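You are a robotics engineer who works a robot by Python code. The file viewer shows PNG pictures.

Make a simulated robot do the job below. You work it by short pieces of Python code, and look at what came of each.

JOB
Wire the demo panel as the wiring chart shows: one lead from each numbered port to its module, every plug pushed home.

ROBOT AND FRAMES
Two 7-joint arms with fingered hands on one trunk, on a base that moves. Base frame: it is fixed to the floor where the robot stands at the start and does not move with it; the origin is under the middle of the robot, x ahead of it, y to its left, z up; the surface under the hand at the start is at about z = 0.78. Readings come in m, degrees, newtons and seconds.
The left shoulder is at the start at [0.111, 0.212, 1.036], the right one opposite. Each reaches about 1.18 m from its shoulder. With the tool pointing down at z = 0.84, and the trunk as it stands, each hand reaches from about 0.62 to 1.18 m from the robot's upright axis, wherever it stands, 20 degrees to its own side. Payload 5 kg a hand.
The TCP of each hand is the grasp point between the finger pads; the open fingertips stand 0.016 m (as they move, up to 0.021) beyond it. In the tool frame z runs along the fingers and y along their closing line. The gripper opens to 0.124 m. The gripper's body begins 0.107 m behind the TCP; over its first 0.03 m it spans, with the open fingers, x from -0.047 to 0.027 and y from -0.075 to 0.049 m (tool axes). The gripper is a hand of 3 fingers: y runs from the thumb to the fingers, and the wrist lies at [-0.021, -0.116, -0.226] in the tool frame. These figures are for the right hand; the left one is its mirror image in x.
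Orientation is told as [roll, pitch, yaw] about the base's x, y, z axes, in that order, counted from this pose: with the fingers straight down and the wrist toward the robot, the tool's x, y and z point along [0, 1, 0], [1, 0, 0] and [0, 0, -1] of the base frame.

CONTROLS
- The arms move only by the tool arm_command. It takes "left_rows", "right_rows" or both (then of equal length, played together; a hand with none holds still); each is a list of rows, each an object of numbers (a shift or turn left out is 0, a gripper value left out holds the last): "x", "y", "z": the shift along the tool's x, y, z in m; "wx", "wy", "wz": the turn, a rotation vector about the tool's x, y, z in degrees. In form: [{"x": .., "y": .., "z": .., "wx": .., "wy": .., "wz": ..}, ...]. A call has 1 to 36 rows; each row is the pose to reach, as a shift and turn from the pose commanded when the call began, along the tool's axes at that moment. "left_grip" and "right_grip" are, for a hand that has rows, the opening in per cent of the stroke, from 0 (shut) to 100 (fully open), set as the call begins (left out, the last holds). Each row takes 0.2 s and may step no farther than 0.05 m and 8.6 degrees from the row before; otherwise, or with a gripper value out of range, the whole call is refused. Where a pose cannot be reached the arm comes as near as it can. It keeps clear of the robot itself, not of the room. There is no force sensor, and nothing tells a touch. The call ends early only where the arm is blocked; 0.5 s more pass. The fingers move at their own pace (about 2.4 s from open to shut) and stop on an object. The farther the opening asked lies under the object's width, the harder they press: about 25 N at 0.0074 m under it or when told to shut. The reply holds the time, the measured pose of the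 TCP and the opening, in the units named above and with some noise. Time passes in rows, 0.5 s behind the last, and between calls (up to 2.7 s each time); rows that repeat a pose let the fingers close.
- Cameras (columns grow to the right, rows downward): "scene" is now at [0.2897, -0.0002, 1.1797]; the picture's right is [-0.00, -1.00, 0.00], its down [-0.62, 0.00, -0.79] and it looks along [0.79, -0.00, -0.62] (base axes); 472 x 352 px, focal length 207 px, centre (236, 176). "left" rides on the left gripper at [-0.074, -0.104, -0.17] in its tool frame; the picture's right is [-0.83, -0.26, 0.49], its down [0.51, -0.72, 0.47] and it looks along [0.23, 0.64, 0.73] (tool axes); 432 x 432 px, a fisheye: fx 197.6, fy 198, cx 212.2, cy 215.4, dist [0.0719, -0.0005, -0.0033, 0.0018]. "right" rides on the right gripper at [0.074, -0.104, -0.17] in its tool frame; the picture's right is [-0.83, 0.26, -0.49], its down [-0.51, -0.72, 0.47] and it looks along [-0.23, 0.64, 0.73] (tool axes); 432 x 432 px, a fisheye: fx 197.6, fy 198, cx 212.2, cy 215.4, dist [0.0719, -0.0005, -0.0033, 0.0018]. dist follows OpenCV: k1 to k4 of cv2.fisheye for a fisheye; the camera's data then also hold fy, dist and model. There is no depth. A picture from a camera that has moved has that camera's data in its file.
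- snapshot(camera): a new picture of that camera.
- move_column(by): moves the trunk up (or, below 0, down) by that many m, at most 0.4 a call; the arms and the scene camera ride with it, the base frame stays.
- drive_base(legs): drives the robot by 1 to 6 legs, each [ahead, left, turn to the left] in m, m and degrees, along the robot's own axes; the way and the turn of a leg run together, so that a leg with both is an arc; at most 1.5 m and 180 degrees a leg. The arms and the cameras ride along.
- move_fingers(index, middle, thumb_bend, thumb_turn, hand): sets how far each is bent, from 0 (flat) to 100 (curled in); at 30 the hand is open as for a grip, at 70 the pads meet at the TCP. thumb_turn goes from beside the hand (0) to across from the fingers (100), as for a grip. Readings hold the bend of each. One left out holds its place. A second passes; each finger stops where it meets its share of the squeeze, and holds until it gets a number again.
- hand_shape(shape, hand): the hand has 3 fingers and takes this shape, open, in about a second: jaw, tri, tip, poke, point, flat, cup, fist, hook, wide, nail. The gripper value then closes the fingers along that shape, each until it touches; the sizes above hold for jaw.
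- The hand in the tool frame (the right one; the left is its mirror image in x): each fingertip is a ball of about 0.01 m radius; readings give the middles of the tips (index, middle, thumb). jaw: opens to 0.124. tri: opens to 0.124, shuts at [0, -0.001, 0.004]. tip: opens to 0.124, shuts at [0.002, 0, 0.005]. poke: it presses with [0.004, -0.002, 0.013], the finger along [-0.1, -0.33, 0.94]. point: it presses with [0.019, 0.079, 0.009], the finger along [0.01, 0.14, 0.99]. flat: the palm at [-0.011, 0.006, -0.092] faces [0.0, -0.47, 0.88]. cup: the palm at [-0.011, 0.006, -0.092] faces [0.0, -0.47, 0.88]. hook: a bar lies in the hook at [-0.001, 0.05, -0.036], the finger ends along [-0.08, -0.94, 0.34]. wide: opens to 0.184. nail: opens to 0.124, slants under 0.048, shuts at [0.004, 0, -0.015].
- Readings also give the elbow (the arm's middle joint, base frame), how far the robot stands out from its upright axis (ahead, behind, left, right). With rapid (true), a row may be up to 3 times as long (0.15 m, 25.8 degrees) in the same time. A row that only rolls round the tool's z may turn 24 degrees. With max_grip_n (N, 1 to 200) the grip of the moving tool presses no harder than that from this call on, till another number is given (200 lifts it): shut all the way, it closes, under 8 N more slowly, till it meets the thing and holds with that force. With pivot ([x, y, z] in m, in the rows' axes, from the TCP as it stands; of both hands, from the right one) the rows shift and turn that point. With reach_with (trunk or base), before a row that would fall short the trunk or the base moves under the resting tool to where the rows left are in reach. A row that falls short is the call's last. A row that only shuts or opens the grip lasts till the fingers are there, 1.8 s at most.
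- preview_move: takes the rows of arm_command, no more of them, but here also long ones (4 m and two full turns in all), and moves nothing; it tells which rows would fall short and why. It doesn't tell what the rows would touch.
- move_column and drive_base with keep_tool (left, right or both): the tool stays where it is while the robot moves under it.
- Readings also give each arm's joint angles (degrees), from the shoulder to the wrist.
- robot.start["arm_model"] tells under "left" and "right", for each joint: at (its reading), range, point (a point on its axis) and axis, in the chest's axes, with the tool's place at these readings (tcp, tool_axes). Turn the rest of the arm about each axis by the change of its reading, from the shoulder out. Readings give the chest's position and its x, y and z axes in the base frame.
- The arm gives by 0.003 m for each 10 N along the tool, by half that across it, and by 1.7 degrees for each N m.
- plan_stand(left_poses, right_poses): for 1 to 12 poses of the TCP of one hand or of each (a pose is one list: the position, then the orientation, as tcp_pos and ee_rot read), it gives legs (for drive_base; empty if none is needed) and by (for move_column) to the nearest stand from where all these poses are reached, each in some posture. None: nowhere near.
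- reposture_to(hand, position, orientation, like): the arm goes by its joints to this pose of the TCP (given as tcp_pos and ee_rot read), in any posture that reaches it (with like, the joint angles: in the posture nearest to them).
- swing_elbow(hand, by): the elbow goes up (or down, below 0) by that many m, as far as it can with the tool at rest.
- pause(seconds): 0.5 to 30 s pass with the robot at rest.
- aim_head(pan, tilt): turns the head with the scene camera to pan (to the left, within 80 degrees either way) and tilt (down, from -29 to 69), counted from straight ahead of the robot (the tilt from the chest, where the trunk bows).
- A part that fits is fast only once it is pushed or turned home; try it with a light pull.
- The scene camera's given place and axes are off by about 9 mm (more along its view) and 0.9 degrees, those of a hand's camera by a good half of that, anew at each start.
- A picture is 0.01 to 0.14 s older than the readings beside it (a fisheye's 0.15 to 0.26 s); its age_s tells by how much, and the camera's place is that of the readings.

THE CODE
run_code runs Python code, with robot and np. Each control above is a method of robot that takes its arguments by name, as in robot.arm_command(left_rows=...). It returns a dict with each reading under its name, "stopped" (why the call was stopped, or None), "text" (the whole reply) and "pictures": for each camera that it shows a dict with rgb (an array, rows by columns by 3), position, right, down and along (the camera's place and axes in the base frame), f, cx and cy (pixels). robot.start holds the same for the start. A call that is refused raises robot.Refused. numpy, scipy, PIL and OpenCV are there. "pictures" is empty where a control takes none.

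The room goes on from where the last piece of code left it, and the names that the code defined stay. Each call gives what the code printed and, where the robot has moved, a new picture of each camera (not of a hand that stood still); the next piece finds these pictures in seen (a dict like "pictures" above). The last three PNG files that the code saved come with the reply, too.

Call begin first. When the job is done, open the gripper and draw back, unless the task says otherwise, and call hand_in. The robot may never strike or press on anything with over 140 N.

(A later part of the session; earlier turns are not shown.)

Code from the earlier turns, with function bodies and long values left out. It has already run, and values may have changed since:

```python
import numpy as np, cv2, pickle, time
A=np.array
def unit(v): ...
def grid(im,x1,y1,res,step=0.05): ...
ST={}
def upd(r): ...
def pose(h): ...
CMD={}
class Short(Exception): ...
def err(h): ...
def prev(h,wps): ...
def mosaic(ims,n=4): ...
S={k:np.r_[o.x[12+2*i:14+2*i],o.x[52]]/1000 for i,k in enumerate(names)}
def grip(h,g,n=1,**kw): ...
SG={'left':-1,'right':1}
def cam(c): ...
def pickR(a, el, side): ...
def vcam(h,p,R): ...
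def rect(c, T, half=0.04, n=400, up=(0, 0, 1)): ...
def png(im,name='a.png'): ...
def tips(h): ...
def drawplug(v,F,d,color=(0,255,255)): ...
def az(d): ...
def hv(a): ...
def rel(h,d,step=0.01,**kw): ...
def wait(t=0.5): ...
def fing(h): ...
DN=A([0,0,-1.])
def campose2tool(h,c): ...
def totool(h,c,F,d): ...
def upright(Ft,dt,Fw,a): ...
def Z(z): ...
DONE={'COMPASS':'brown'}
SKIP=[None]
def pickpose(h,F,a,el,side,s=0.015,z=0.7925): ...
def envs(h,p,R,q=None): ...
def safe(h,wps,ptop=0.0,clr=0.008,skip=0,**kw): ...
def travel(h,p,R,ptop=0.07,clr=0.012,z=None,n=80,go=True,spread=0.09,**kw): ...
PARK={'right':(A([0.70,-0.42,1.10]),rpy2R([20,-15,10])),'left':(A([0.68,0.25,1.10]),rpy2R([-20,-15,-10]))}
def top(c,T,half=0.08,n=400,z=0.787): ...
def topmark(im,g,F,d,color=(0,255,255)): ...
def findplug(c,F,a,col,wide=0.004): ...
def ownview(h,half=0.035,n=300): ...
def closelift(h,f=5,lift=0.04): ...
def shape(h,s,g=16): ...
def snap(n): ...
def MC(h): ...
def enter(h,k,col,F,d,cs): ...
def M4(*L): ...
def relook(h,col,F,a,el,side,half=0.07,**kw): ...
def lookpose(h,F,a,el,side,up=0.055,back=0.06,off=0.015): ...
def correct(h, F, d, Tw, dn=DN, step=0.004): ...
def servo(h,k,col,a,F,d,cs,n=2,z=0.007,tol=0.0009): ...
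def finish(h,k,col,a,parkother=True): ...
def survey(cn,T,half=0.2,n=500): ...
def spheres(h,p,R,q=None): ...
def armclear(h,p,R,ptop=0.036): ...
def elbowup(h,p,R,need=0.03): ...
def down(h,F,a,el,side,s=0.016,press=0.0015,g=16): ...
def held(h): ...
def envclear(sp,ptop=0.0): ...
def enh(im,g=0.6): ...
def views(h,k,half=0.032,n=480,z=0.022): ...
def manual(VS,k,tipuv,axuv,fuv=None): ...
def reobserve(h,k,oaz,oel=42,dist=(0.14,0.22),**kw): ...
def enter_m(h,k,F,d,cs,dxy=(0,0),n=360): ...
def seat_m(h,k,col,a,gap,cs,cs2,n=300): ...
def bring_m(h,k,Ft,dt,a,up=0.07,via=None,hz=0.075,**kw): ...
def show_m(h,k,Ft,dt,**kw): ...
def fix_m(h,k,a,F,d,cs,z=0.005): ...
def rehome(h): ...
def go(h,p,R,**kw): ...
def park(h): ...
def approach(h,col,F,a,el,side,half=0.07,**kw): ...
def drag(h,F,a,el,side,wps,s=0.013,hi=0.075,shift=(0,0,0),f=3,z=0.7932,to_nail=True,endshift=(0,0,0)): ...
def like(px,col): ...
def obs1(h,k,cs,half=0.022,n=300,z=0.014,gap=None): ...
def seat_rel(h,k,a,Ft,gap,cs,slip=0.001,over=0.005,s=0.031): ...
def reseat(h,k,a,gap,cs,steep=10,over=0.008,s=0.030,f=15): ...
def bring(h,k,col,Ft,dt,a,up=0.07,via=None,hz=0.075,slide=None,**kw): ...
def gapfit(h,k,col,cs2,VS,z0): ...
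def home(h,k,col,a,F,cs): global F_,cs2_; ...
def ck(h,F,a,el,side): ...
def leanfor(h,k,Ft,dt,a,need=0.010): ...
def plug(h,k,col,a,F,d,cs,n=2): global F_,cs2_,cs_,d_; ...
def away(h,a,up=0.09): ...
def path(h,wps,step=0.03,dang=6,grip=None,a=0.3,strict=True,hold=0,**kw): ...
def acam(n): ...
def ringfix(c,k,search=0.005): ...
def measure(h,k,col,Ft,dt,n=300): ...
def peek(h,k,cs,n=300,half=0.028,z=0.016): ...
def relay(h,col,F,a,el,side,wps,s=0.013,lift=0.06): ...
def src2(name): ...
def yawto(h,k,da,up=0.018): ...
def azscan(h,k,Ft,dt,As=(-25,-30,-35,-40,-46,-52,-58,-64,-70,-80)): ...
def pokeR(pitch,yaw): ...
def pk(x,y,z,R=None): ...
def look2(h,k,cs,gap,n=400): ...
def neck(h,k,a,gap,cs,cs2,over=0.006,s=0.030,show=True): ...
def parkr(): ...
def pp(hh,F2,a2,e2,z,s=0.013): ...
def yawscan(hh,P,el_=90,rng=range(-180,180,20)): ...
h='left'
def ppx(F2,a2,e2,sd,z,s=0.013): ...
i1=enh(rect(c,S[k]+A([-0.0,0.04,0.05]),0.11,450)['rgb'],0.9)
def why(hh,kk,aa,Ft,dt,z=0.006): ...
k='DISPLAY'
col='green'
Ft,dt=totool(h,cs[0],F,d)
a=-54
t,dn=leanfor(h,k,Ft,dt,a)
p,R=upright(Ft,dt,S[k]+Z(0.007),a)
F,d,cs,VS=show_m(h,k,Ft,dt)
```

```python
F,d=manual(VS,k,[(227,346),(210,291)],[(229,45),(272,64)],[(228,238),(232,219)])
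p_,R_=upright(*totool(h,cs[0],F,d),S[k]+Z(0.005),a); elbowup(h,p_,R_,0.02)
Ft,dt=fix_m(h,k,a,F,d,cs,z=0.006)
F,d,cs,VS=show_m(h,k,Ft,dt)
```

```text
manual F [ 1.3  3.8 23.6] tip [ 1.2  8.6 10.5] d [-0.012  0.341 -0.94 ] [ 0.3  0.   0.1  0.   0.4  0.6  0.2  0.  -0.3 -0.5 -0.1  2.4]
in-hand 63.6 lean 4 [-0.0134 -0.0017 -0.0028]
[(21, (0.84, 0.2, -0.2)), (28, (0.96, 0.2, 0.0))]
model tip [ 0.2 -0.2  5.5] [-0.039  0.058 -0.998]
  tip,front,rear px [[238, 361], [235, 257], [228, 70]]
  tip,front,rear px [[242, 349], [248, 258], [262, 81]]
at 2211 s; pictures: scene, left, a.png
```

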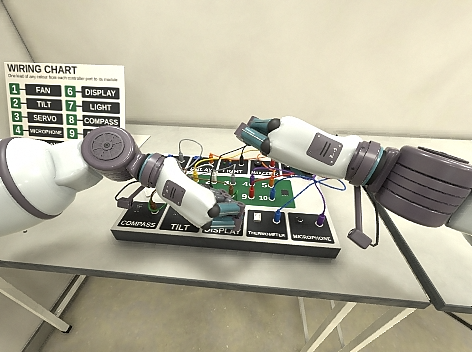

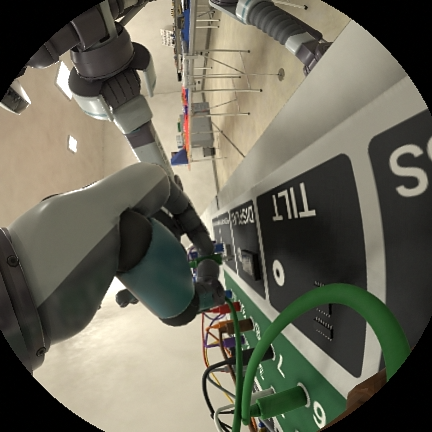

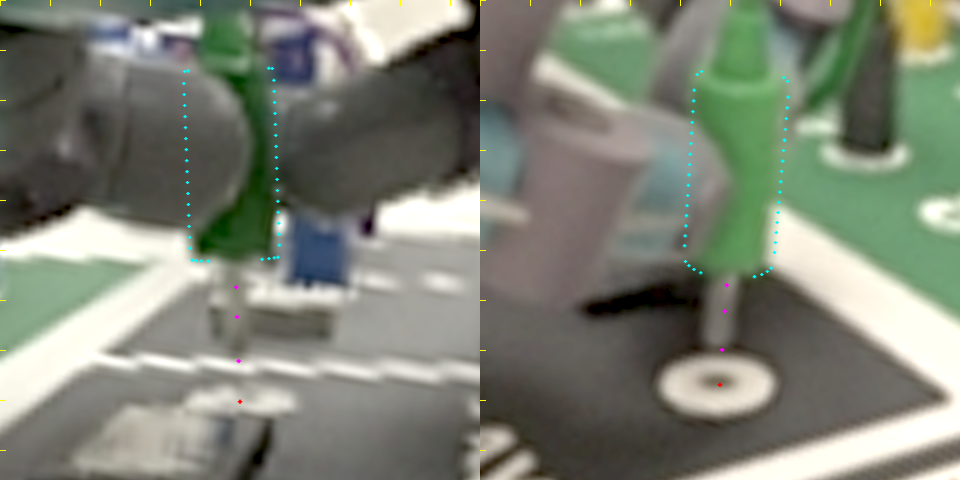

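```python
rel(h,A([-0.0002,0.0,-0.0042]),step=0.002); rel(h,-Z(0.0035),step=0.0015); rel(h,-hv(a)*0.0014-Z(0.0015),step=0.0015)
cs2=look2(h,k,cs,0.0108); print(err(h)[0],fing(h))
```

```text
[-0.4729 -0.6587  0.2938] w 3.9 I [ -6.3   9.7 -14.1] T [ -3.9 -15.8 -15.7]
at 2214 s; pictures: scene, left, a.png
```

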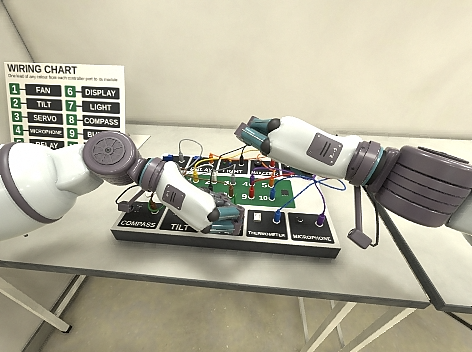

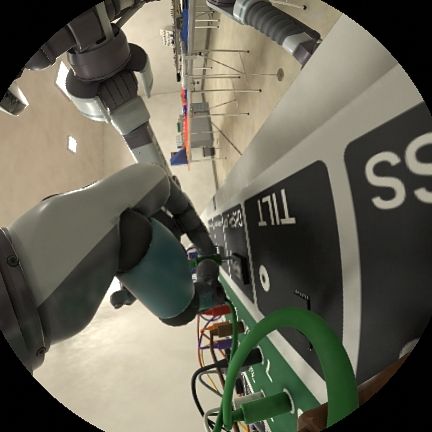

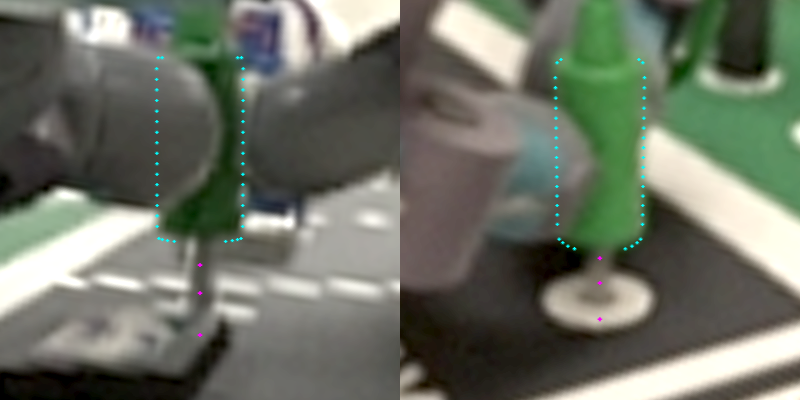

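```python
grip(h,0,max_grip_n=10); rel(h,-Z(0.005),step=0.0015); print(err(h)[0].round(1),fing(h))
cs2=look2(h,k,cs,0.0068)
```

```text
[ 0.2  1.4 -0. ] w 2.8 I [ -6.3   9.7 -14.1] T [ -1.4 -15.1 -15.7]
at 2217 s; pictures: scene, left, a.png
```

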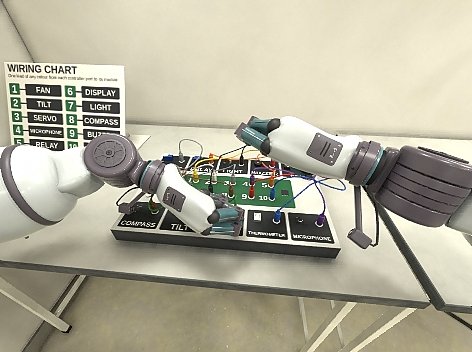

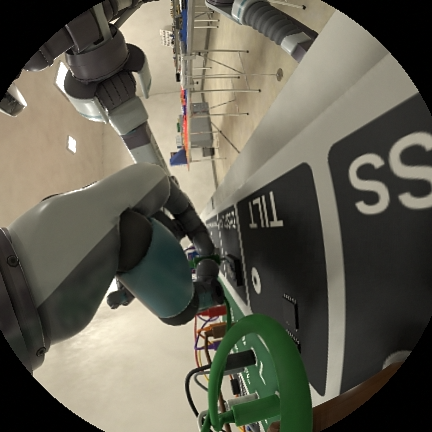

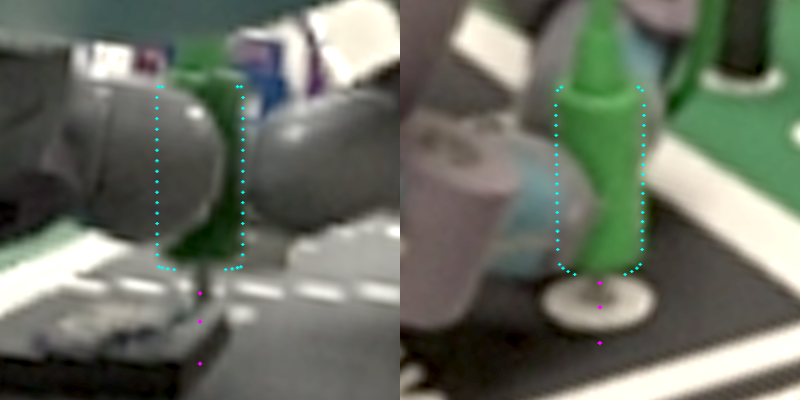

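```python
def neck2(h,k,a,Ft,gap,cs,slip=0.001,over=0.007,s=0.031,adj=(0,0,0)):
    R=CMD[h][1]; dv=Z(s+slip)-R@(MC(h)-Ft)+A(adj,float); grip(h,13,max_grip_n=200)
    rel(h,Z(dv[2]),step=0.004); rel(h,[dv[0],dv[1],0],step=0.003); grip(h,0,max_grip_n=15); print('regrip',fing(h),dv.round(4),((tips(h)[[0,2]].mean(0)-S[k])*1000).round(1)); ims=[obs1(h,k,cs,0.03,z=0.02,gap=gap)]
    rel(h,-Z(gap+over),step=0.0015,hold=2); e=err(h)[0]; print('pushed',e.round(1),fing(h),((tips(h)[[0,2]].mean(0)-S[k])*1000).round(1)); ims.append(obs1(h,k,cs,0.03,z=0.02,gap=0.0008))
    rel(h,Z(max(e[2],2)/1000),step=0.003); grip(h,14,max_grip_n=200); rel(h,Z(0.003),step=0.003); rel(h,-hv(a)*0.018+Z(0.014),step=0.006)
    return ims+[obs1(h,k,cs,0.03,z=0.02,gap=0.0008)]
ims=neck2(h,k,a,Ft,0.0073,cs,adj=hv(a)*0.0003)
c=acam(h); v=rect(c,S[k]+Z(0.02),0.03,300); v['rgb']=enh(v['rgb'],0.7); drawplug(v,S[k]+Z(0.0008),DN)
png(mosaic(ims+[v['rgb']],4))
```

```text
regrip w 4.0 I [ -6.6  10.8 -15.1] T [ -2.9 -11.8 -17.1] [ 0.0036 -0.0057  0.0175] [-2.1  0.1 36.9]
pushed [0.2 0.5 7.2] w 1.0 I [ -6.6   9.6 -14.8] T [  0.2 -10.3 -15.7] [-1.7 -1.  30.8]
at 2229 s; pictures: scene, left, a.png
```

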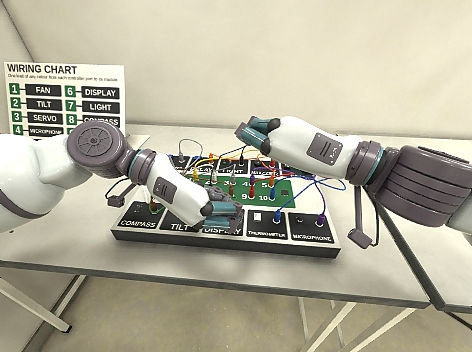

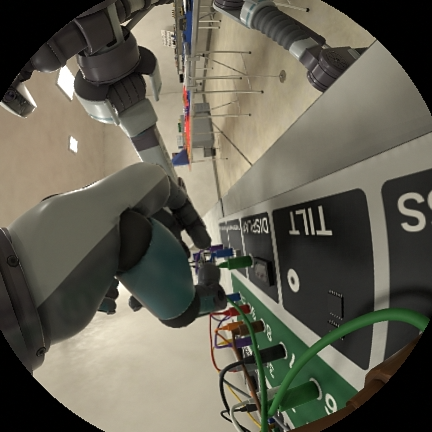

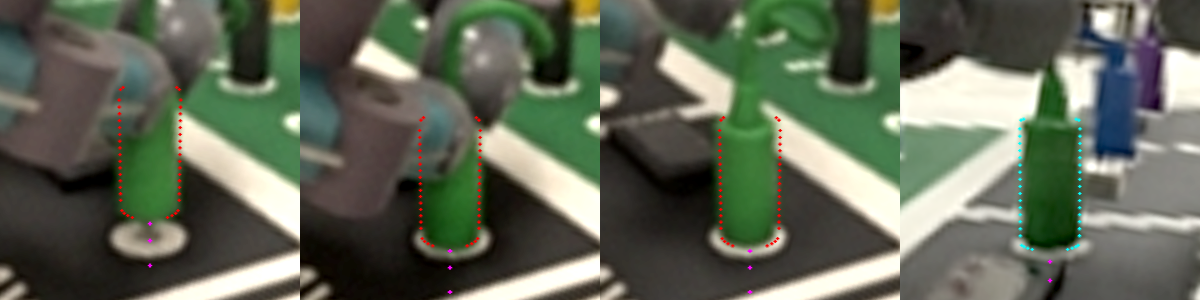

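```python
DONE[k]=col; SKIP[0]=None; pickle.dump(DONE,open('done.pkl','wb'))
p,R=pose('right'); safe('right',[(p+A([0.03,-0.05,0.07]),R)],clr=0.0)
rel(h,A([-0.02,0.0,0.025]),step=0.008); rel(h,A([-0.01,0.0,0.04]),step=0.01); wait(0.4)
i1=enh(rect(cam(snap(h)),A([0.63,-0.03,0.85]),0.09,450)['rgb'],0.85)
rel(h,Z(0.07),step=0.02); parkr(); go('left',A([0.70,0.14,1.02]),PARK['left'][1])
png(mosaic([i1,survey('left',(0.70,0.03),0.15,450)],2))
```

```text
Traceback (most recent call last):
  File "code249", line 3, in <module>
    rel(h,A([-0.02,0.0,0.025]),step=0.008); rel(h,A([-0.01,0.0,0.04]),step=0.01); wait(0.4)
                                                                                  ~~~~^^^^^
Refused: 0.4 is not a number from 0.5 to 30
at 2233 s; pictures: scene, right, left
```

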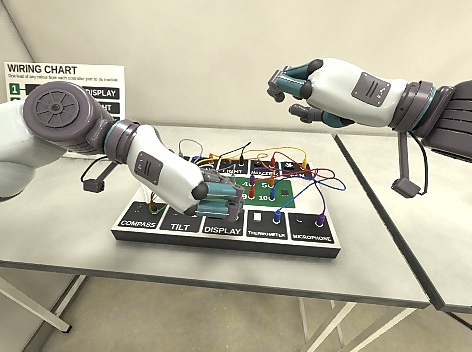

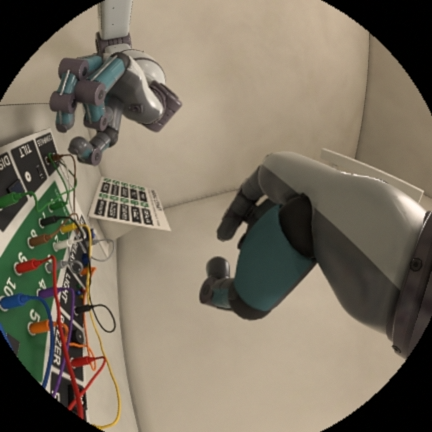

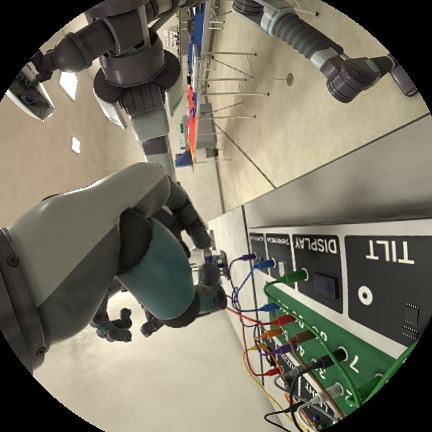

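```python
rel(h,Z(0.07),step=0.02); parkr(); go('left',A([0.70,0.14,1.02]),PARK['left'][1])
png(mosaic([survey('left',(0.70,0.03),0.16,550),enh(rect(cam(snap('left')),A([0.67,0.02,0.84]),0.10,550)['rgb'],0.85)],2))
```

```text
at 2245 s; pictures: scene, right, left, a.png
```

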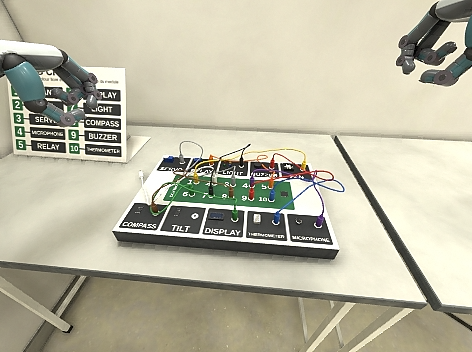

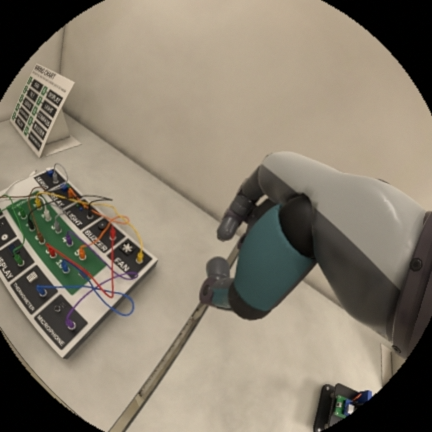

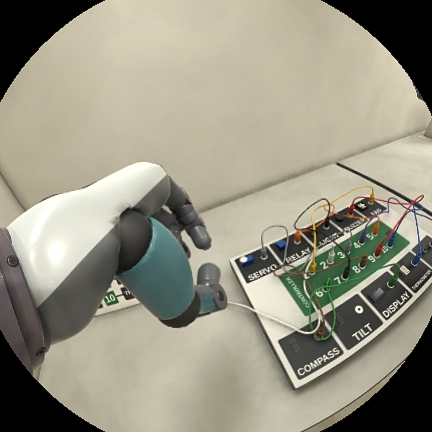

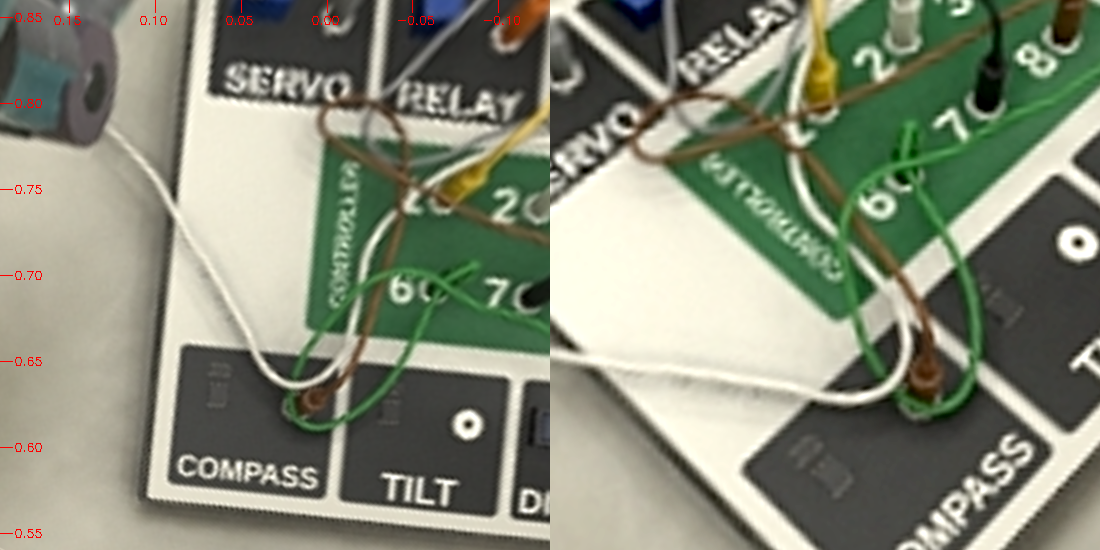

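```python
col='white'; k='TILT'
go('left',A([0.80,0.20,0.93]),pickR(-90,75,-1),ptop=0.06); wait(0.6)
c=cam(snap(h)); im,g=top(c,(0.80,0.13),0.08,560)
try:
    F,d,info=findplug(c,(0.815,0.145),25,col,wide=0.008); a=az(d); print(F,a,info); topmark(im,g,F,d,(255,0,0))
except Exception as e: print(repr(e))
png(grid(im,*g))
```

```text
[0.8182 0.1422 0.787 ] 10.785829634021082 [(23, 23, 0.26)]
at 2247 s; pictures: scene, left, a.png
```

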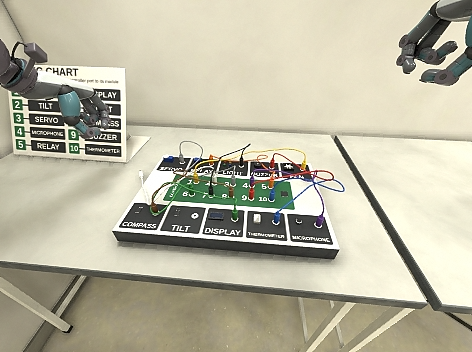

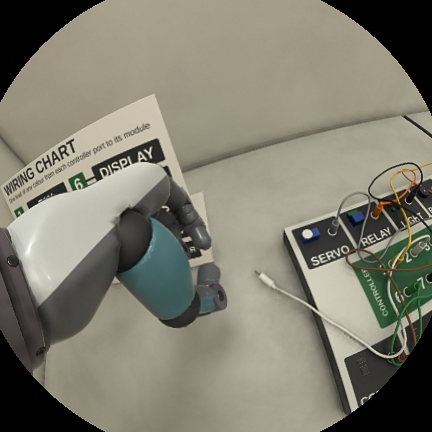

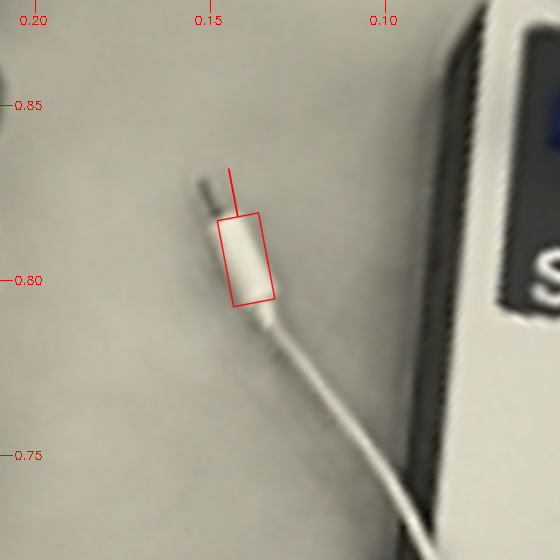

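```python
upd(robot.hand_shape(shape='poke',hand='left')); wait(1.0); TI=A(ST['left_fingertips'])[0]; print(TI)
Rp=pokeR(8,0)
P0=A([0.802,0.140])+hv(-65)[:2]*0.021
travel(h,*pk(P0[0],P0[1],0.88),ptop=0.03,clr=0.004); TI=A(ST['left_fingertips'])[0]; elbowup(h,*pk(P0[0],P0[1],0.793))
path(h,[pk(P0[0],P0[1],0.81)],step=0.012,hold=1); print(err(h)[0].round(1),tips(h)[0],TI)
path(h,[pk(P0[0],P0[1],0.7925)],step=0.004,hold=1); print(err(h)[0].round(1),tips(h)[0])
P1=P0+hv(110)[:2]*0.040
path(h,[pk(P1[0],P1[1],0.7925)],step=0.005,a=0); print(err(h)[0].round(1),tips(h)[0])
path(h,[pk(P1[0],P1[1]-0.005,0.80),pk(P1[0]-0.01,P1[1]+0.01,0.85),pk(P1[0]-0.02,P1[1]+0.04,0.89)],step=0.01,a=0)
shape(h,'nail',16)
png(survey(h,(0.79,0.15),0.08,560))
```

```text
[-0.0041  0.0006  0.0036]
[-0.6  1.   0.5] [0.8103 0.122  0.8105] [-0.0041  0.0006  0.0036]
[-0.4 -0.8  0.1] [0.8105 0.1202 0.7926]
[0.6 0.  0.9] [0.7978 0.1586 0.7934]
at 2264 s; pictures: scene, left, a.png
```

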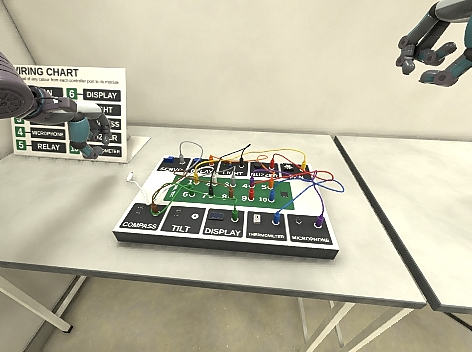

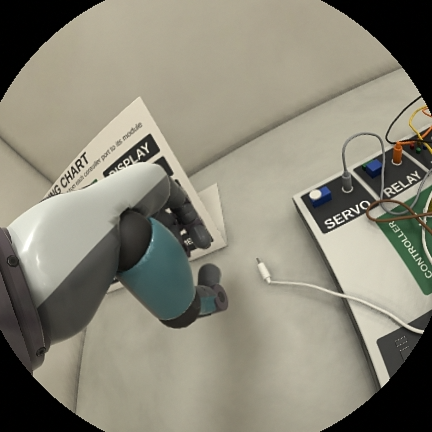

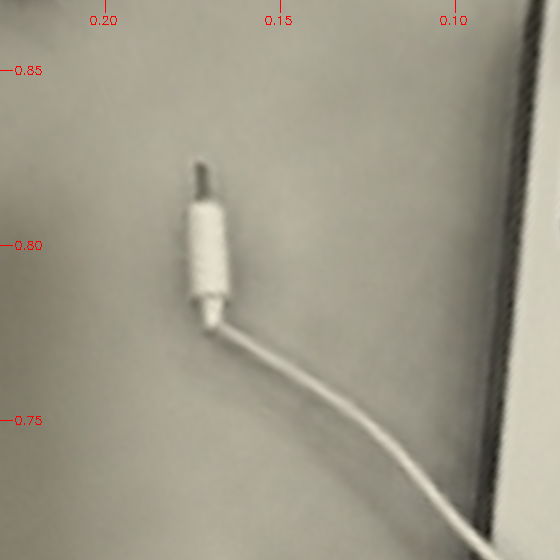

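```python
F=A([0.811,0.1715,0.787]); a=4
for a2 in (4,-5,-25,-45): ck(h,F[:2],a2,50,-1)
for a2,F2 in ((4,F[:2]),(-45,(0.80,0.15))):
    for e2 in (70,90): ck(h,F2,a2,e2,1)
```

```text
[0.811  0.1715] 4 50 -1 [(13, 15, 'panel', [132, 51, -108, 116, -140, 102, -6]), (6, 15, 'panel', [118, 53, -91, 116, 33, -107, 166])]
[0.811  0.1715] -5 50 -1 [(18, 22, 'panel', [131, 56, -107, 118, -145, 95, -14]), (13, 22, 'panel', [112, 57, -84, 118, 28, -101, 156])]
[0.811  0.1715] -25 50 -1 [(23, 38, 'panel', [120, 65, -94, 121, 28, -78, 146]), (23, 38, 'panel', [87, 61, -55, 121, 22, -85, 130])]
[0.811  0.1715] -45 50 -1 [(25, 35, 'chart', [121, 72, -95, 119, 32, -55, 127]), (25, 35, 'chart', [89, 69, -57, 119, 32, -61, 115])]
[0.811  0.1715] 4 70 1 [(40, 13, 'panel', [129, 65, -97, 96, 116, -50, -72]), (47, 13, 'panel', [109, 64, -69, 96, 105, -59, -68])]
[0.811  0.1715] 4 90 1 [(39, 14, 'panel', [128, 57, -94, 83, 124, -69, -68]), (37, 14, 'panel', [111, 56, -68, 83, 112, -78, -63])]
(0.8, 0.15) -45 70 1 [(29, 23, 'panel', [125, 54, -89, 78, 130, -85, -120]), (20, 23, 'panel', [108, 51, -63, 78, 117, -94, -114])]
(0.8, 0.15) -45 90 1 [(16, 17, 'panel', [127, 45, -93, 70, 125, -99, -109]), (23, 17, 'panel', [144, 41, -124, 70, -36, 89, 62])]
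at 2264 s; pictures: none, as the robot has not moved
```

```python
p,R=lookpose(h,F,-4,50,-1,back=0.055,up=0.06,off=0.015)
print(prev(h,[(p+Z(0.04),R),(p,R),pickpose(h,F,-2,50,-1,0.016)])['text'][:200])
travel(h,p+Z(0.04),R,ptop=0.05); elbowup(h,*pickpose(h,F,-2,50,-1,0.016)); safe(h,[(p,R)],step=0.02,clr=0.002); wait(0.7); c=cam(snap(h))
im,g=top(c,(0.80,0.17),0.05,500); topmark(im,g,F,hv(4),(255,0,0)); png(grid(im,*g)); print(ST['left_joint angles'])
F2,d,info=findplug(c,F,4,col); print(F2,az(d),info)
```

```text
every row is in reach
left fingertips at the last pose, as now bent (base frame): [[0.797, 0.193, 0.792], [0.755, 0.171, 0.812], [0.793, 0.152, 0.791]]
[126.2, 62.5, -93.6, 127.3, 36.1, -103.7, 160.3]
[0.807 0.172 0.787] 4.961683232534446 [(21, 21, 0.2)]
at 2269 s; pictures: scene, left, a.png
```

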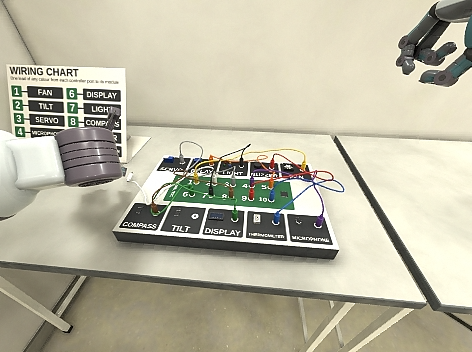

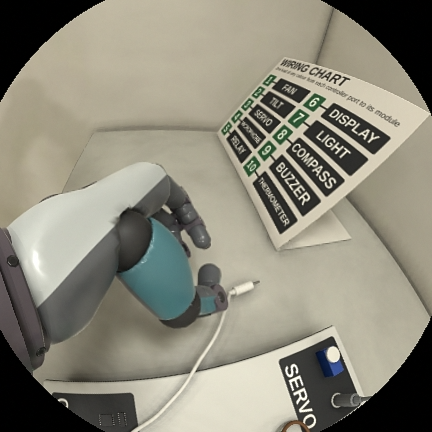

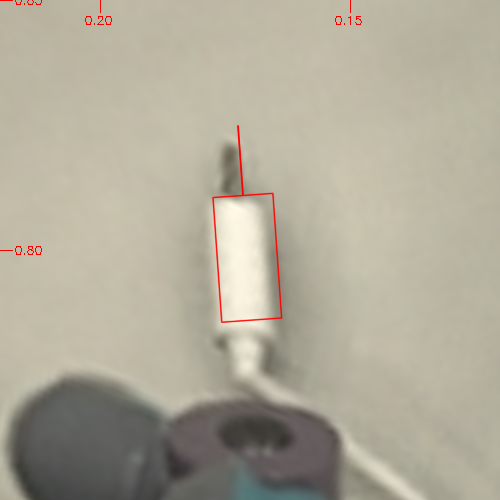

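```python
F=A([0.8075,0.1728,0.787]); a=4; a2=-1; F2=F-hv(a)*0.016+hv(a2)*0.016
down(h,F2,a2,50,-1); v0=ownview(h)['rgb']; ok=closelift(h); print(ok)
Ft=A([-0.0122,-0.0018,-0.0012]); dt=unit([-0.77,-0.08,0.63])
c=cam(snap(h)); pt,Rt=campose2tool(h,c); v=rect(c,pt+Rt@Ft-Rt@dt*0.008,0.03,400,up=-Rt@dt); drawplug(v,pt+Rt@Ft,Rt@dt,(255,0,0))
png(mosaic([cv2.resize(v0,(400,400)),v['rgb']],2)); azscan(h,k,Ft,dt,As=(-36,-42,-48,-54,-60,-80,-86))
```

```text
down [-0.9  0.4  0.3] w 21.7 I [ -4.8  20.5 -14.9] T [ -2.5 -20.8 -16.5] [0.792  0.7918] elbow z 1.0039
shut [-1.1  0.4  0.8] w 5.5 I [ -5.8  11.2 -14.4] T [ -2.3 -14.7 -16.6] [0.7928 0.7923]
lift w 5.0 I [ -5.8  11.2 -14.4] T [ -2.3 -14.7 -16.6]
True
-36 {'panel': (0, 6), 'posts': (-2, 3), 'chart': (231, 239)} [ 153.   67. -129.  132.  -27.   14.   44.] 12.0
-42 {'panel': (0, 6), 'posts': (-1, 4), 'chart': (228, 235)} [ 148.   68. -122.  129.  -26.   22.   40.] 15.0
-48 {'panel': (0, 6), 'posts': (2, 5), 'chart': (225, 231)} [ 144.   67. -118.  126.  -25.   30.   37.] 18.0
-54 {'panel': (0, 6), 'posts': (4, 7), 'chart': (222, 227)} [ 141.   66. -114.  123.  -23.   38.   33.] 21.0
-60 {'panel': (0, 6), 'posts': (3, 8), 'chart': (219, 224)} [ 139.   65. -111.  120.  -22.   45.   30.] 24.0
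-80 {'panel': (0, 6), 'posts': (8, 10), 'chart': (188, 192)} [ 134.   58. -105.  109.  -22.   67.   23.] 35.0
-86 {'panel': (0, 6), 'posts': (10, 11), 'chart': (170, 173)} [ 132.   55. -104.  106.  -22.   73.   21.] 38.0
at 2276 s; pictures: scene, left, a.png
```

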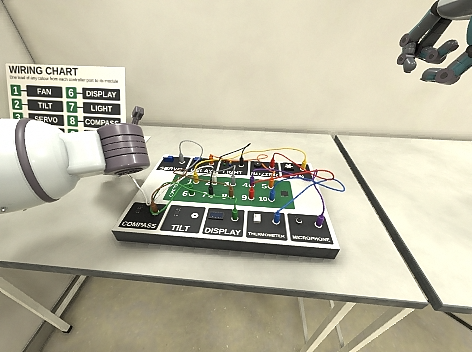

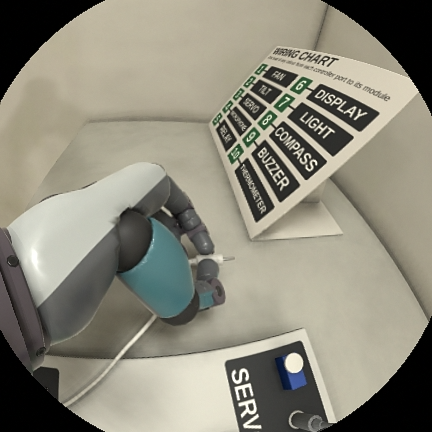

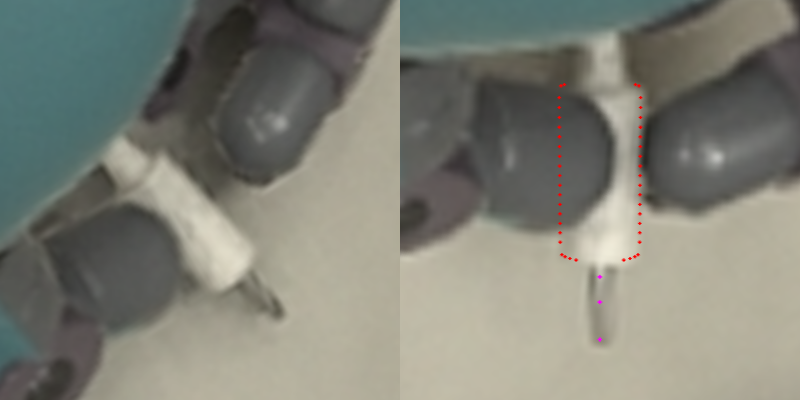

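```python
a=-56
W=[ppx((0.79,0.155),-5,50,-1,0.09),ppx((0.75,0.12),-40,52,-1,0.17),ppx((0.71,0.09),-80,55,-1,0.18),ppx((0.68,0.07),-115,55,-1,0.18)]
safe(h,W,step=0.015,dang=5,clr=0.003); print(held(h),ST['left_joint angles'])
dt2=unit(dt+A([SG[h]*0.06,0,-0.08]))
p,R=upright(Ft,dt2,A([0.63,0.0,0.94]),a); travel(h,p,R,ptop=0.05,step=0.015,dang=5); print(held(h)); wait(0.5)
png(mosaic([enh(rect(cam(snap(h)),A([0.635,0.0,0.92]),0.07,450)['rgb'],0.85),rect(cam(snap('scene')),A([0.64,0.0,0.90]),0.11,450)['rgb']],2))
```

```text
True [134.2, 73.2, -84.0, 112.5, 116.6, -54.2, 21.6]
True
at 2289 s; pictures: scene, left, a.png
```

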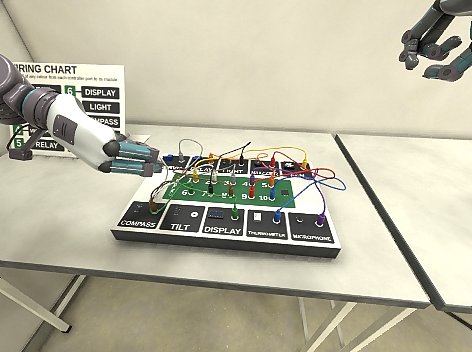

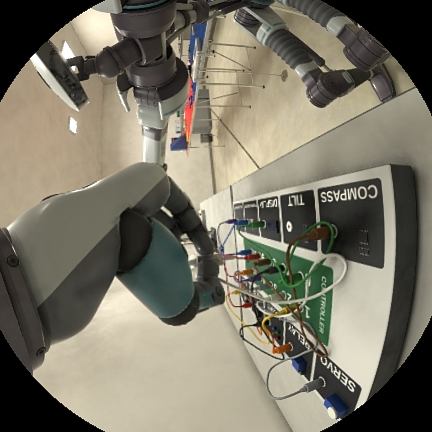

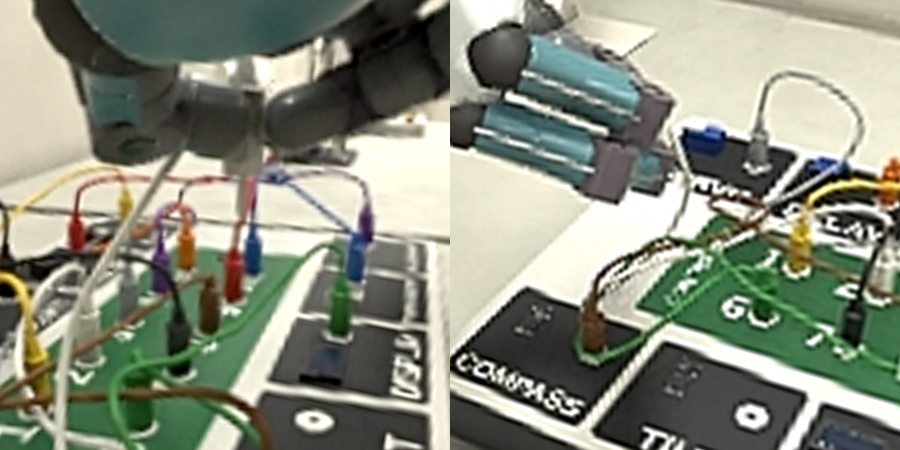

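```python
try:
    F,d,cs,VS=bring_m(h,k,Ft,dt2,a,up=0,hz=0.065,oaz=-130,oel=31)
except Exception as e: print('ERR',repr(e)[:400])
```

```text
home clearance {'table': 41, 'wall': 479, 'panel': 0, 'chart': 221, 'posts': 5, 'toy': 709} q [ 143.   66. -113.  123.  -23.   41.   35.]
observer az -127 el 38 d 0.172
[(21, (0.96, 0.0, 0.0)), (28, (0.98, 0.2, 0.0))]
model tip [ 1.9 -0.6  8.6] [ 0.005 -0.001 -1.   ]
  tip,front,rear px [[226, 336], [226, 234], [227, 46]]
  tip,front,rear px [[253, 319], [253, 233], [254, 60]]
at 2300 s; pictures: scene, right, left, a.png
```

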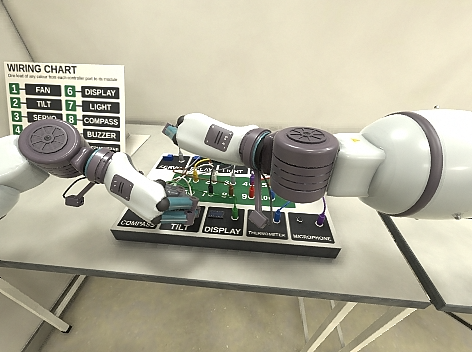

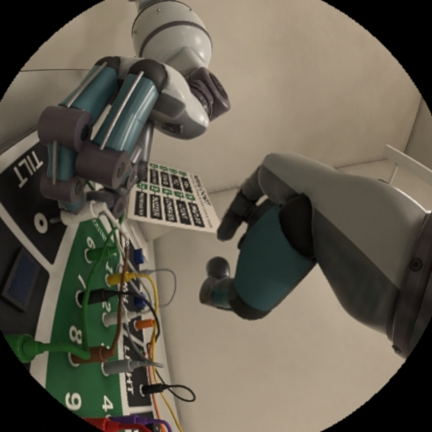

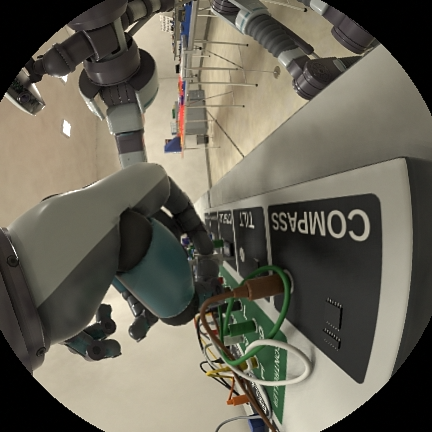

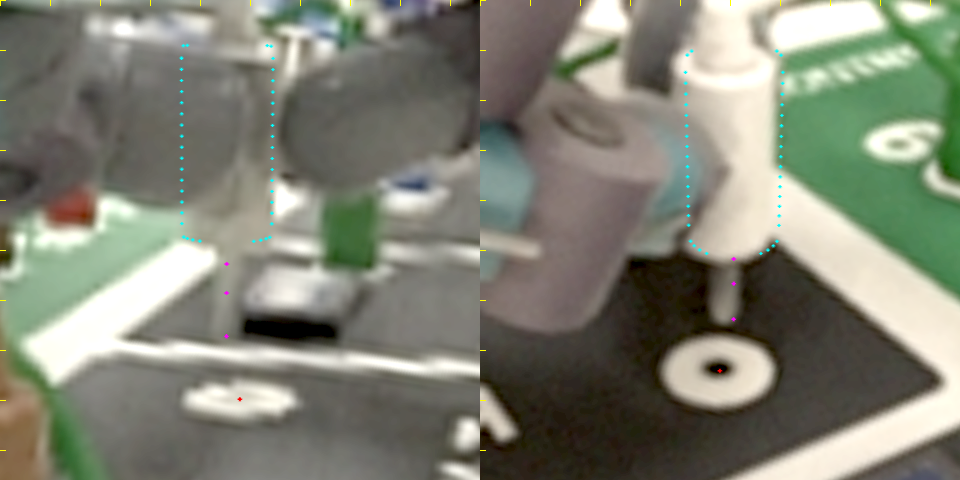

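```python
F,d=manual(VS,k,[(224,338),(246,322)],[(233,40),(246,62)],[(228,238),(248,237)])
Ft,dt=fix_m(h,k,a,F,d,cs,z=0.004)
F,d,cs,VS=show_m(h,k,Ft,dt)
```

```text
manual F [ 1.5  0.3 22. ] tip [1.9 0.6 8. ] d [ 0.025  0.022 -0.999] [ 0.5  0.8 -0.1 -0.   0.3  0.7 -0.8 -0.2 -0.4 -0.5  0.2  0.1]
in-hand 57.1 lean 2 [-0.0131 -0.0021 -0.0017]
[(18, (0.97, 0.0, 0.0)), (29, (0.95, 0.2, 0.0))]
model tip [-0.3  1.1  3.7] [-0.021  0.032 -0.999]
  tip,front,rear px [[240, 375], [239, 272], [235, 84]]
  tip,front,rear px [[233, 346], [237, 264], [244, 97]]
at 2301 s; pictures: scene, left, a.png
```

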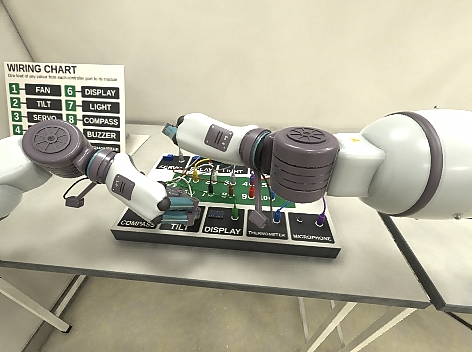

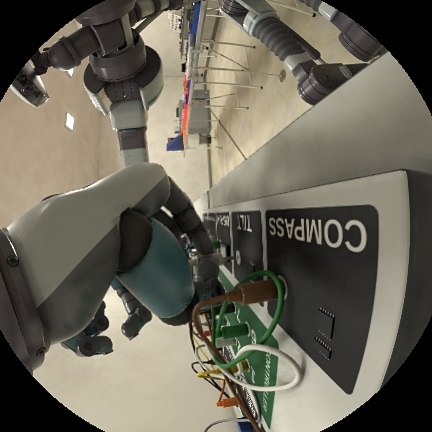

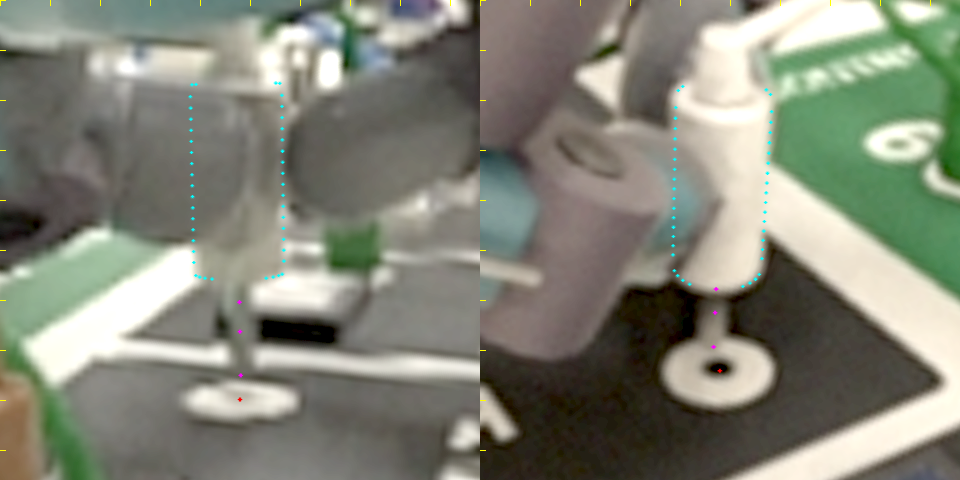

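```python
rel(h,A([0.0002,-0.0011,-0.002]),step=0.002); rel(h,-Z(0.0035),step=0.0015); rel(h,-hv(a)*0.0006-Z(0.0015),step=0.0015)
cs2=look2(h,k,cs,0.0107); print(err(h)[0],fing(h))
```

```text
[ 0.5926 -1.2606  1.4192] w 4.6 I [ -5.8  11.2 -14.4] T [ -1.8 -14.8 -16.8]
at 2304 s; pictures: scene, left, a.png
```

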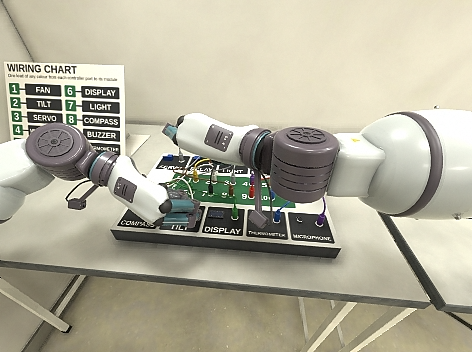

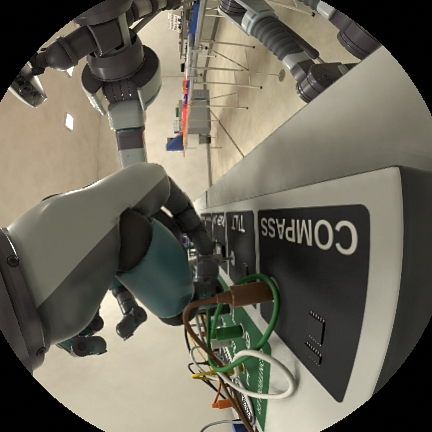

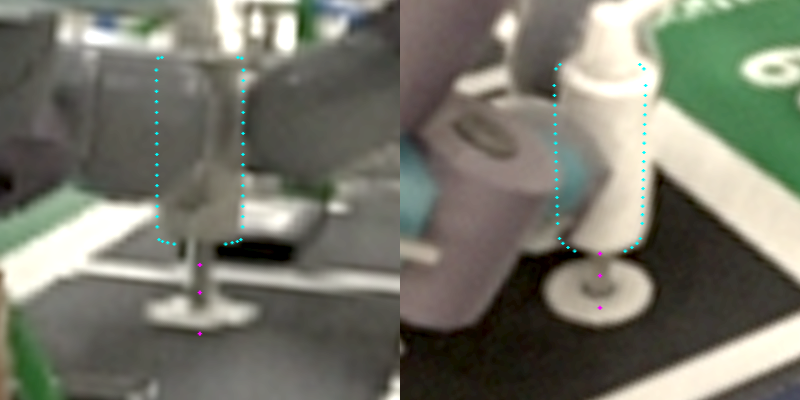

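```python
rel(h,hv(128)*0.0013,step=0.0015); grip(h,0,max_grip_n=10); rel(h,-Z(0.005),step=0.0015); print(err(h)[0].round(1),fing(h))
cs2=look2(h,k,cs,0.0068)
```

```text
[ 0.6 -0.3 -0.5] w 4.3 I [ -5.8  11.2 -14.4] T [ -1.4 -15.3 -17.1]
at 2307 s; pictures: scene, left, a.png
```

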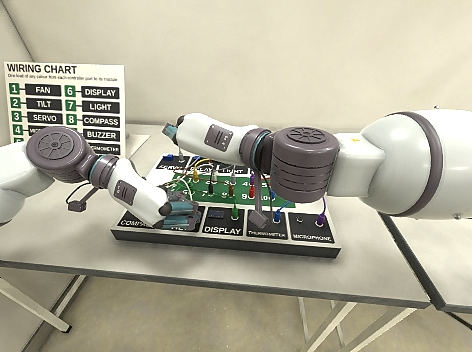

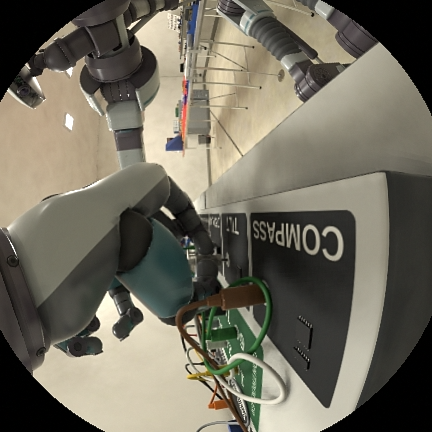

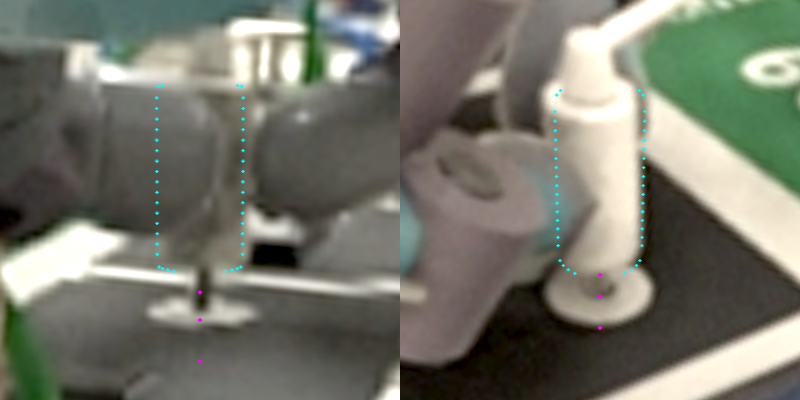

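```python
ims=neck2(h,k,a,Ft,0.0073,cs,adj=hv(-45)*0.001)
c=acam(h); v=rect(c,S[k]+Z(0.02),0.03,300); v['rgb']=enh(v['rgb'],0.7); drawplug(v,S[k]+Z(0.0008),DN)
png(mosaic(ims+[v['rgb']],4))
```

```text
regrip w 3.4 I [ -5.8  10.7 -13.8] T [ -4.1 -13.  -15.9] [ 0.0044 -0.0057  0.0165] [-0.1  1.6 37.7]
pushed [-0.5  1.2  6.3] w 2.0 I [ -5.9   9.7 -13.8] T [ -0.7 -13.  -16.8] [-0.9  1.1 30.9]
at 2319 s; pictures: scene, left, a.png
```

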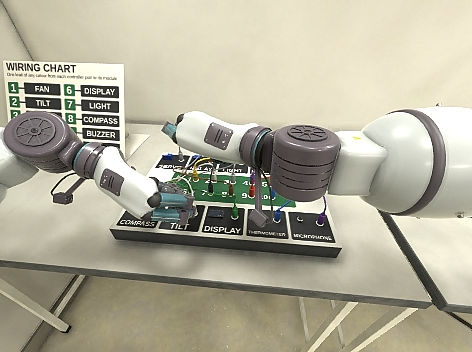

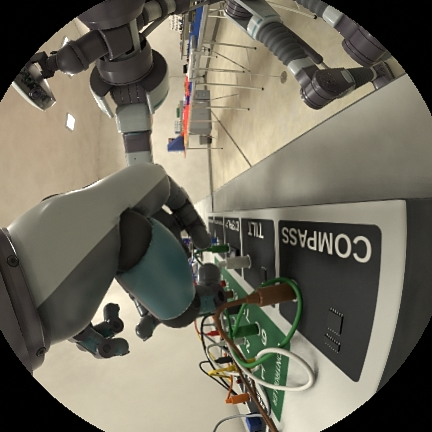

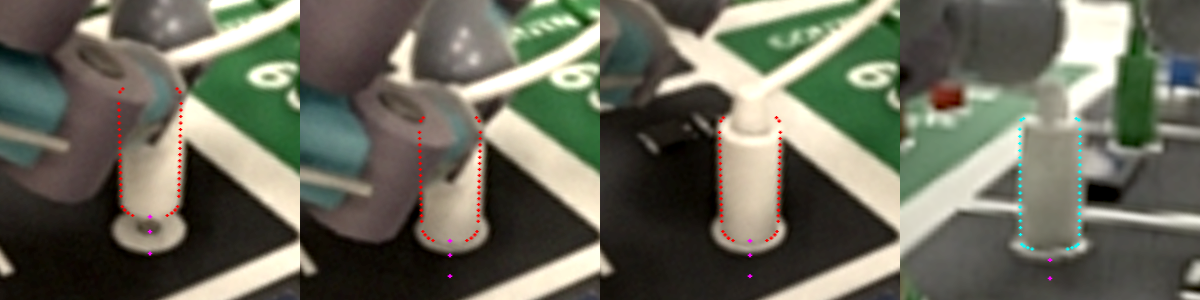

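```python
DONE[k]=col; SKIP[0]=None; pickle.dump(DONE,open('done.pkl','wb'))
p,R=pose('right'); safe('right',[(p+A([0.02,-0.06,0.07]),R)],clr=0.0)
rel(h,A([-0.022,0.0,0.022]),step=0.008); rel(h,A([-0.015,0.0,0.03]),step=0.01); wait(0.5)
png(mosaic([enh(rect(cam(snap(h)),A([0.62,-0.02,0.86]),0.08,450)['rgb'],0.85),enh(rect(cam(snap('right')),A([0.62,-0.02,0.87]),0.1,450)['rgb'],0.85)],2))
```

```text
Traceback (most recent call last):
  File "code262", line 2, in <module>
    p,R=pose('right'); safe('right',[(p+A([0.02,-0.06,0.07]),R)],clr=0.0)
                       ~~~~^^^^^^^^^^^^^^^^^^^^^^^^^^^^^^^^^^^^^^^^^^^^^^
Short: {'ik': 0.0, 'arm': 0.092, 'jm': 11.007, 'table': 0.14, 'wall': 0.401, 'panel': 0.101, 'chart': 0.247, 'posts': 0.086, 'toy': -0.009, 'q': array([138.,  54., -93., 132.,  15., -29.,  38.])}
at 2319 s; pictures: none, as the robot has not moved
```

```python
p,R=pose('right'); safe('right',[(p+A([0.05,-0.03,0.09]),R)],clr=0.0)
rel(h,A([-0.022,0.0,0.022]),step=0.008); rel(h,A([-0.015,0.0,0.03]),step=0.01); wait(0.5)
png(mosaic([enh(rect(cam(snap(h)),A([0.62,-0.02,0.86]),0.08,450)['rgb'],0.85),enh(rect(cam(snap('right')),A([0.62,-0.02,0.87]),0.1,450)['rgb'],0.85)],2))
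```

```text
at 2323 s; pictures: scene, right, left, a.png
```

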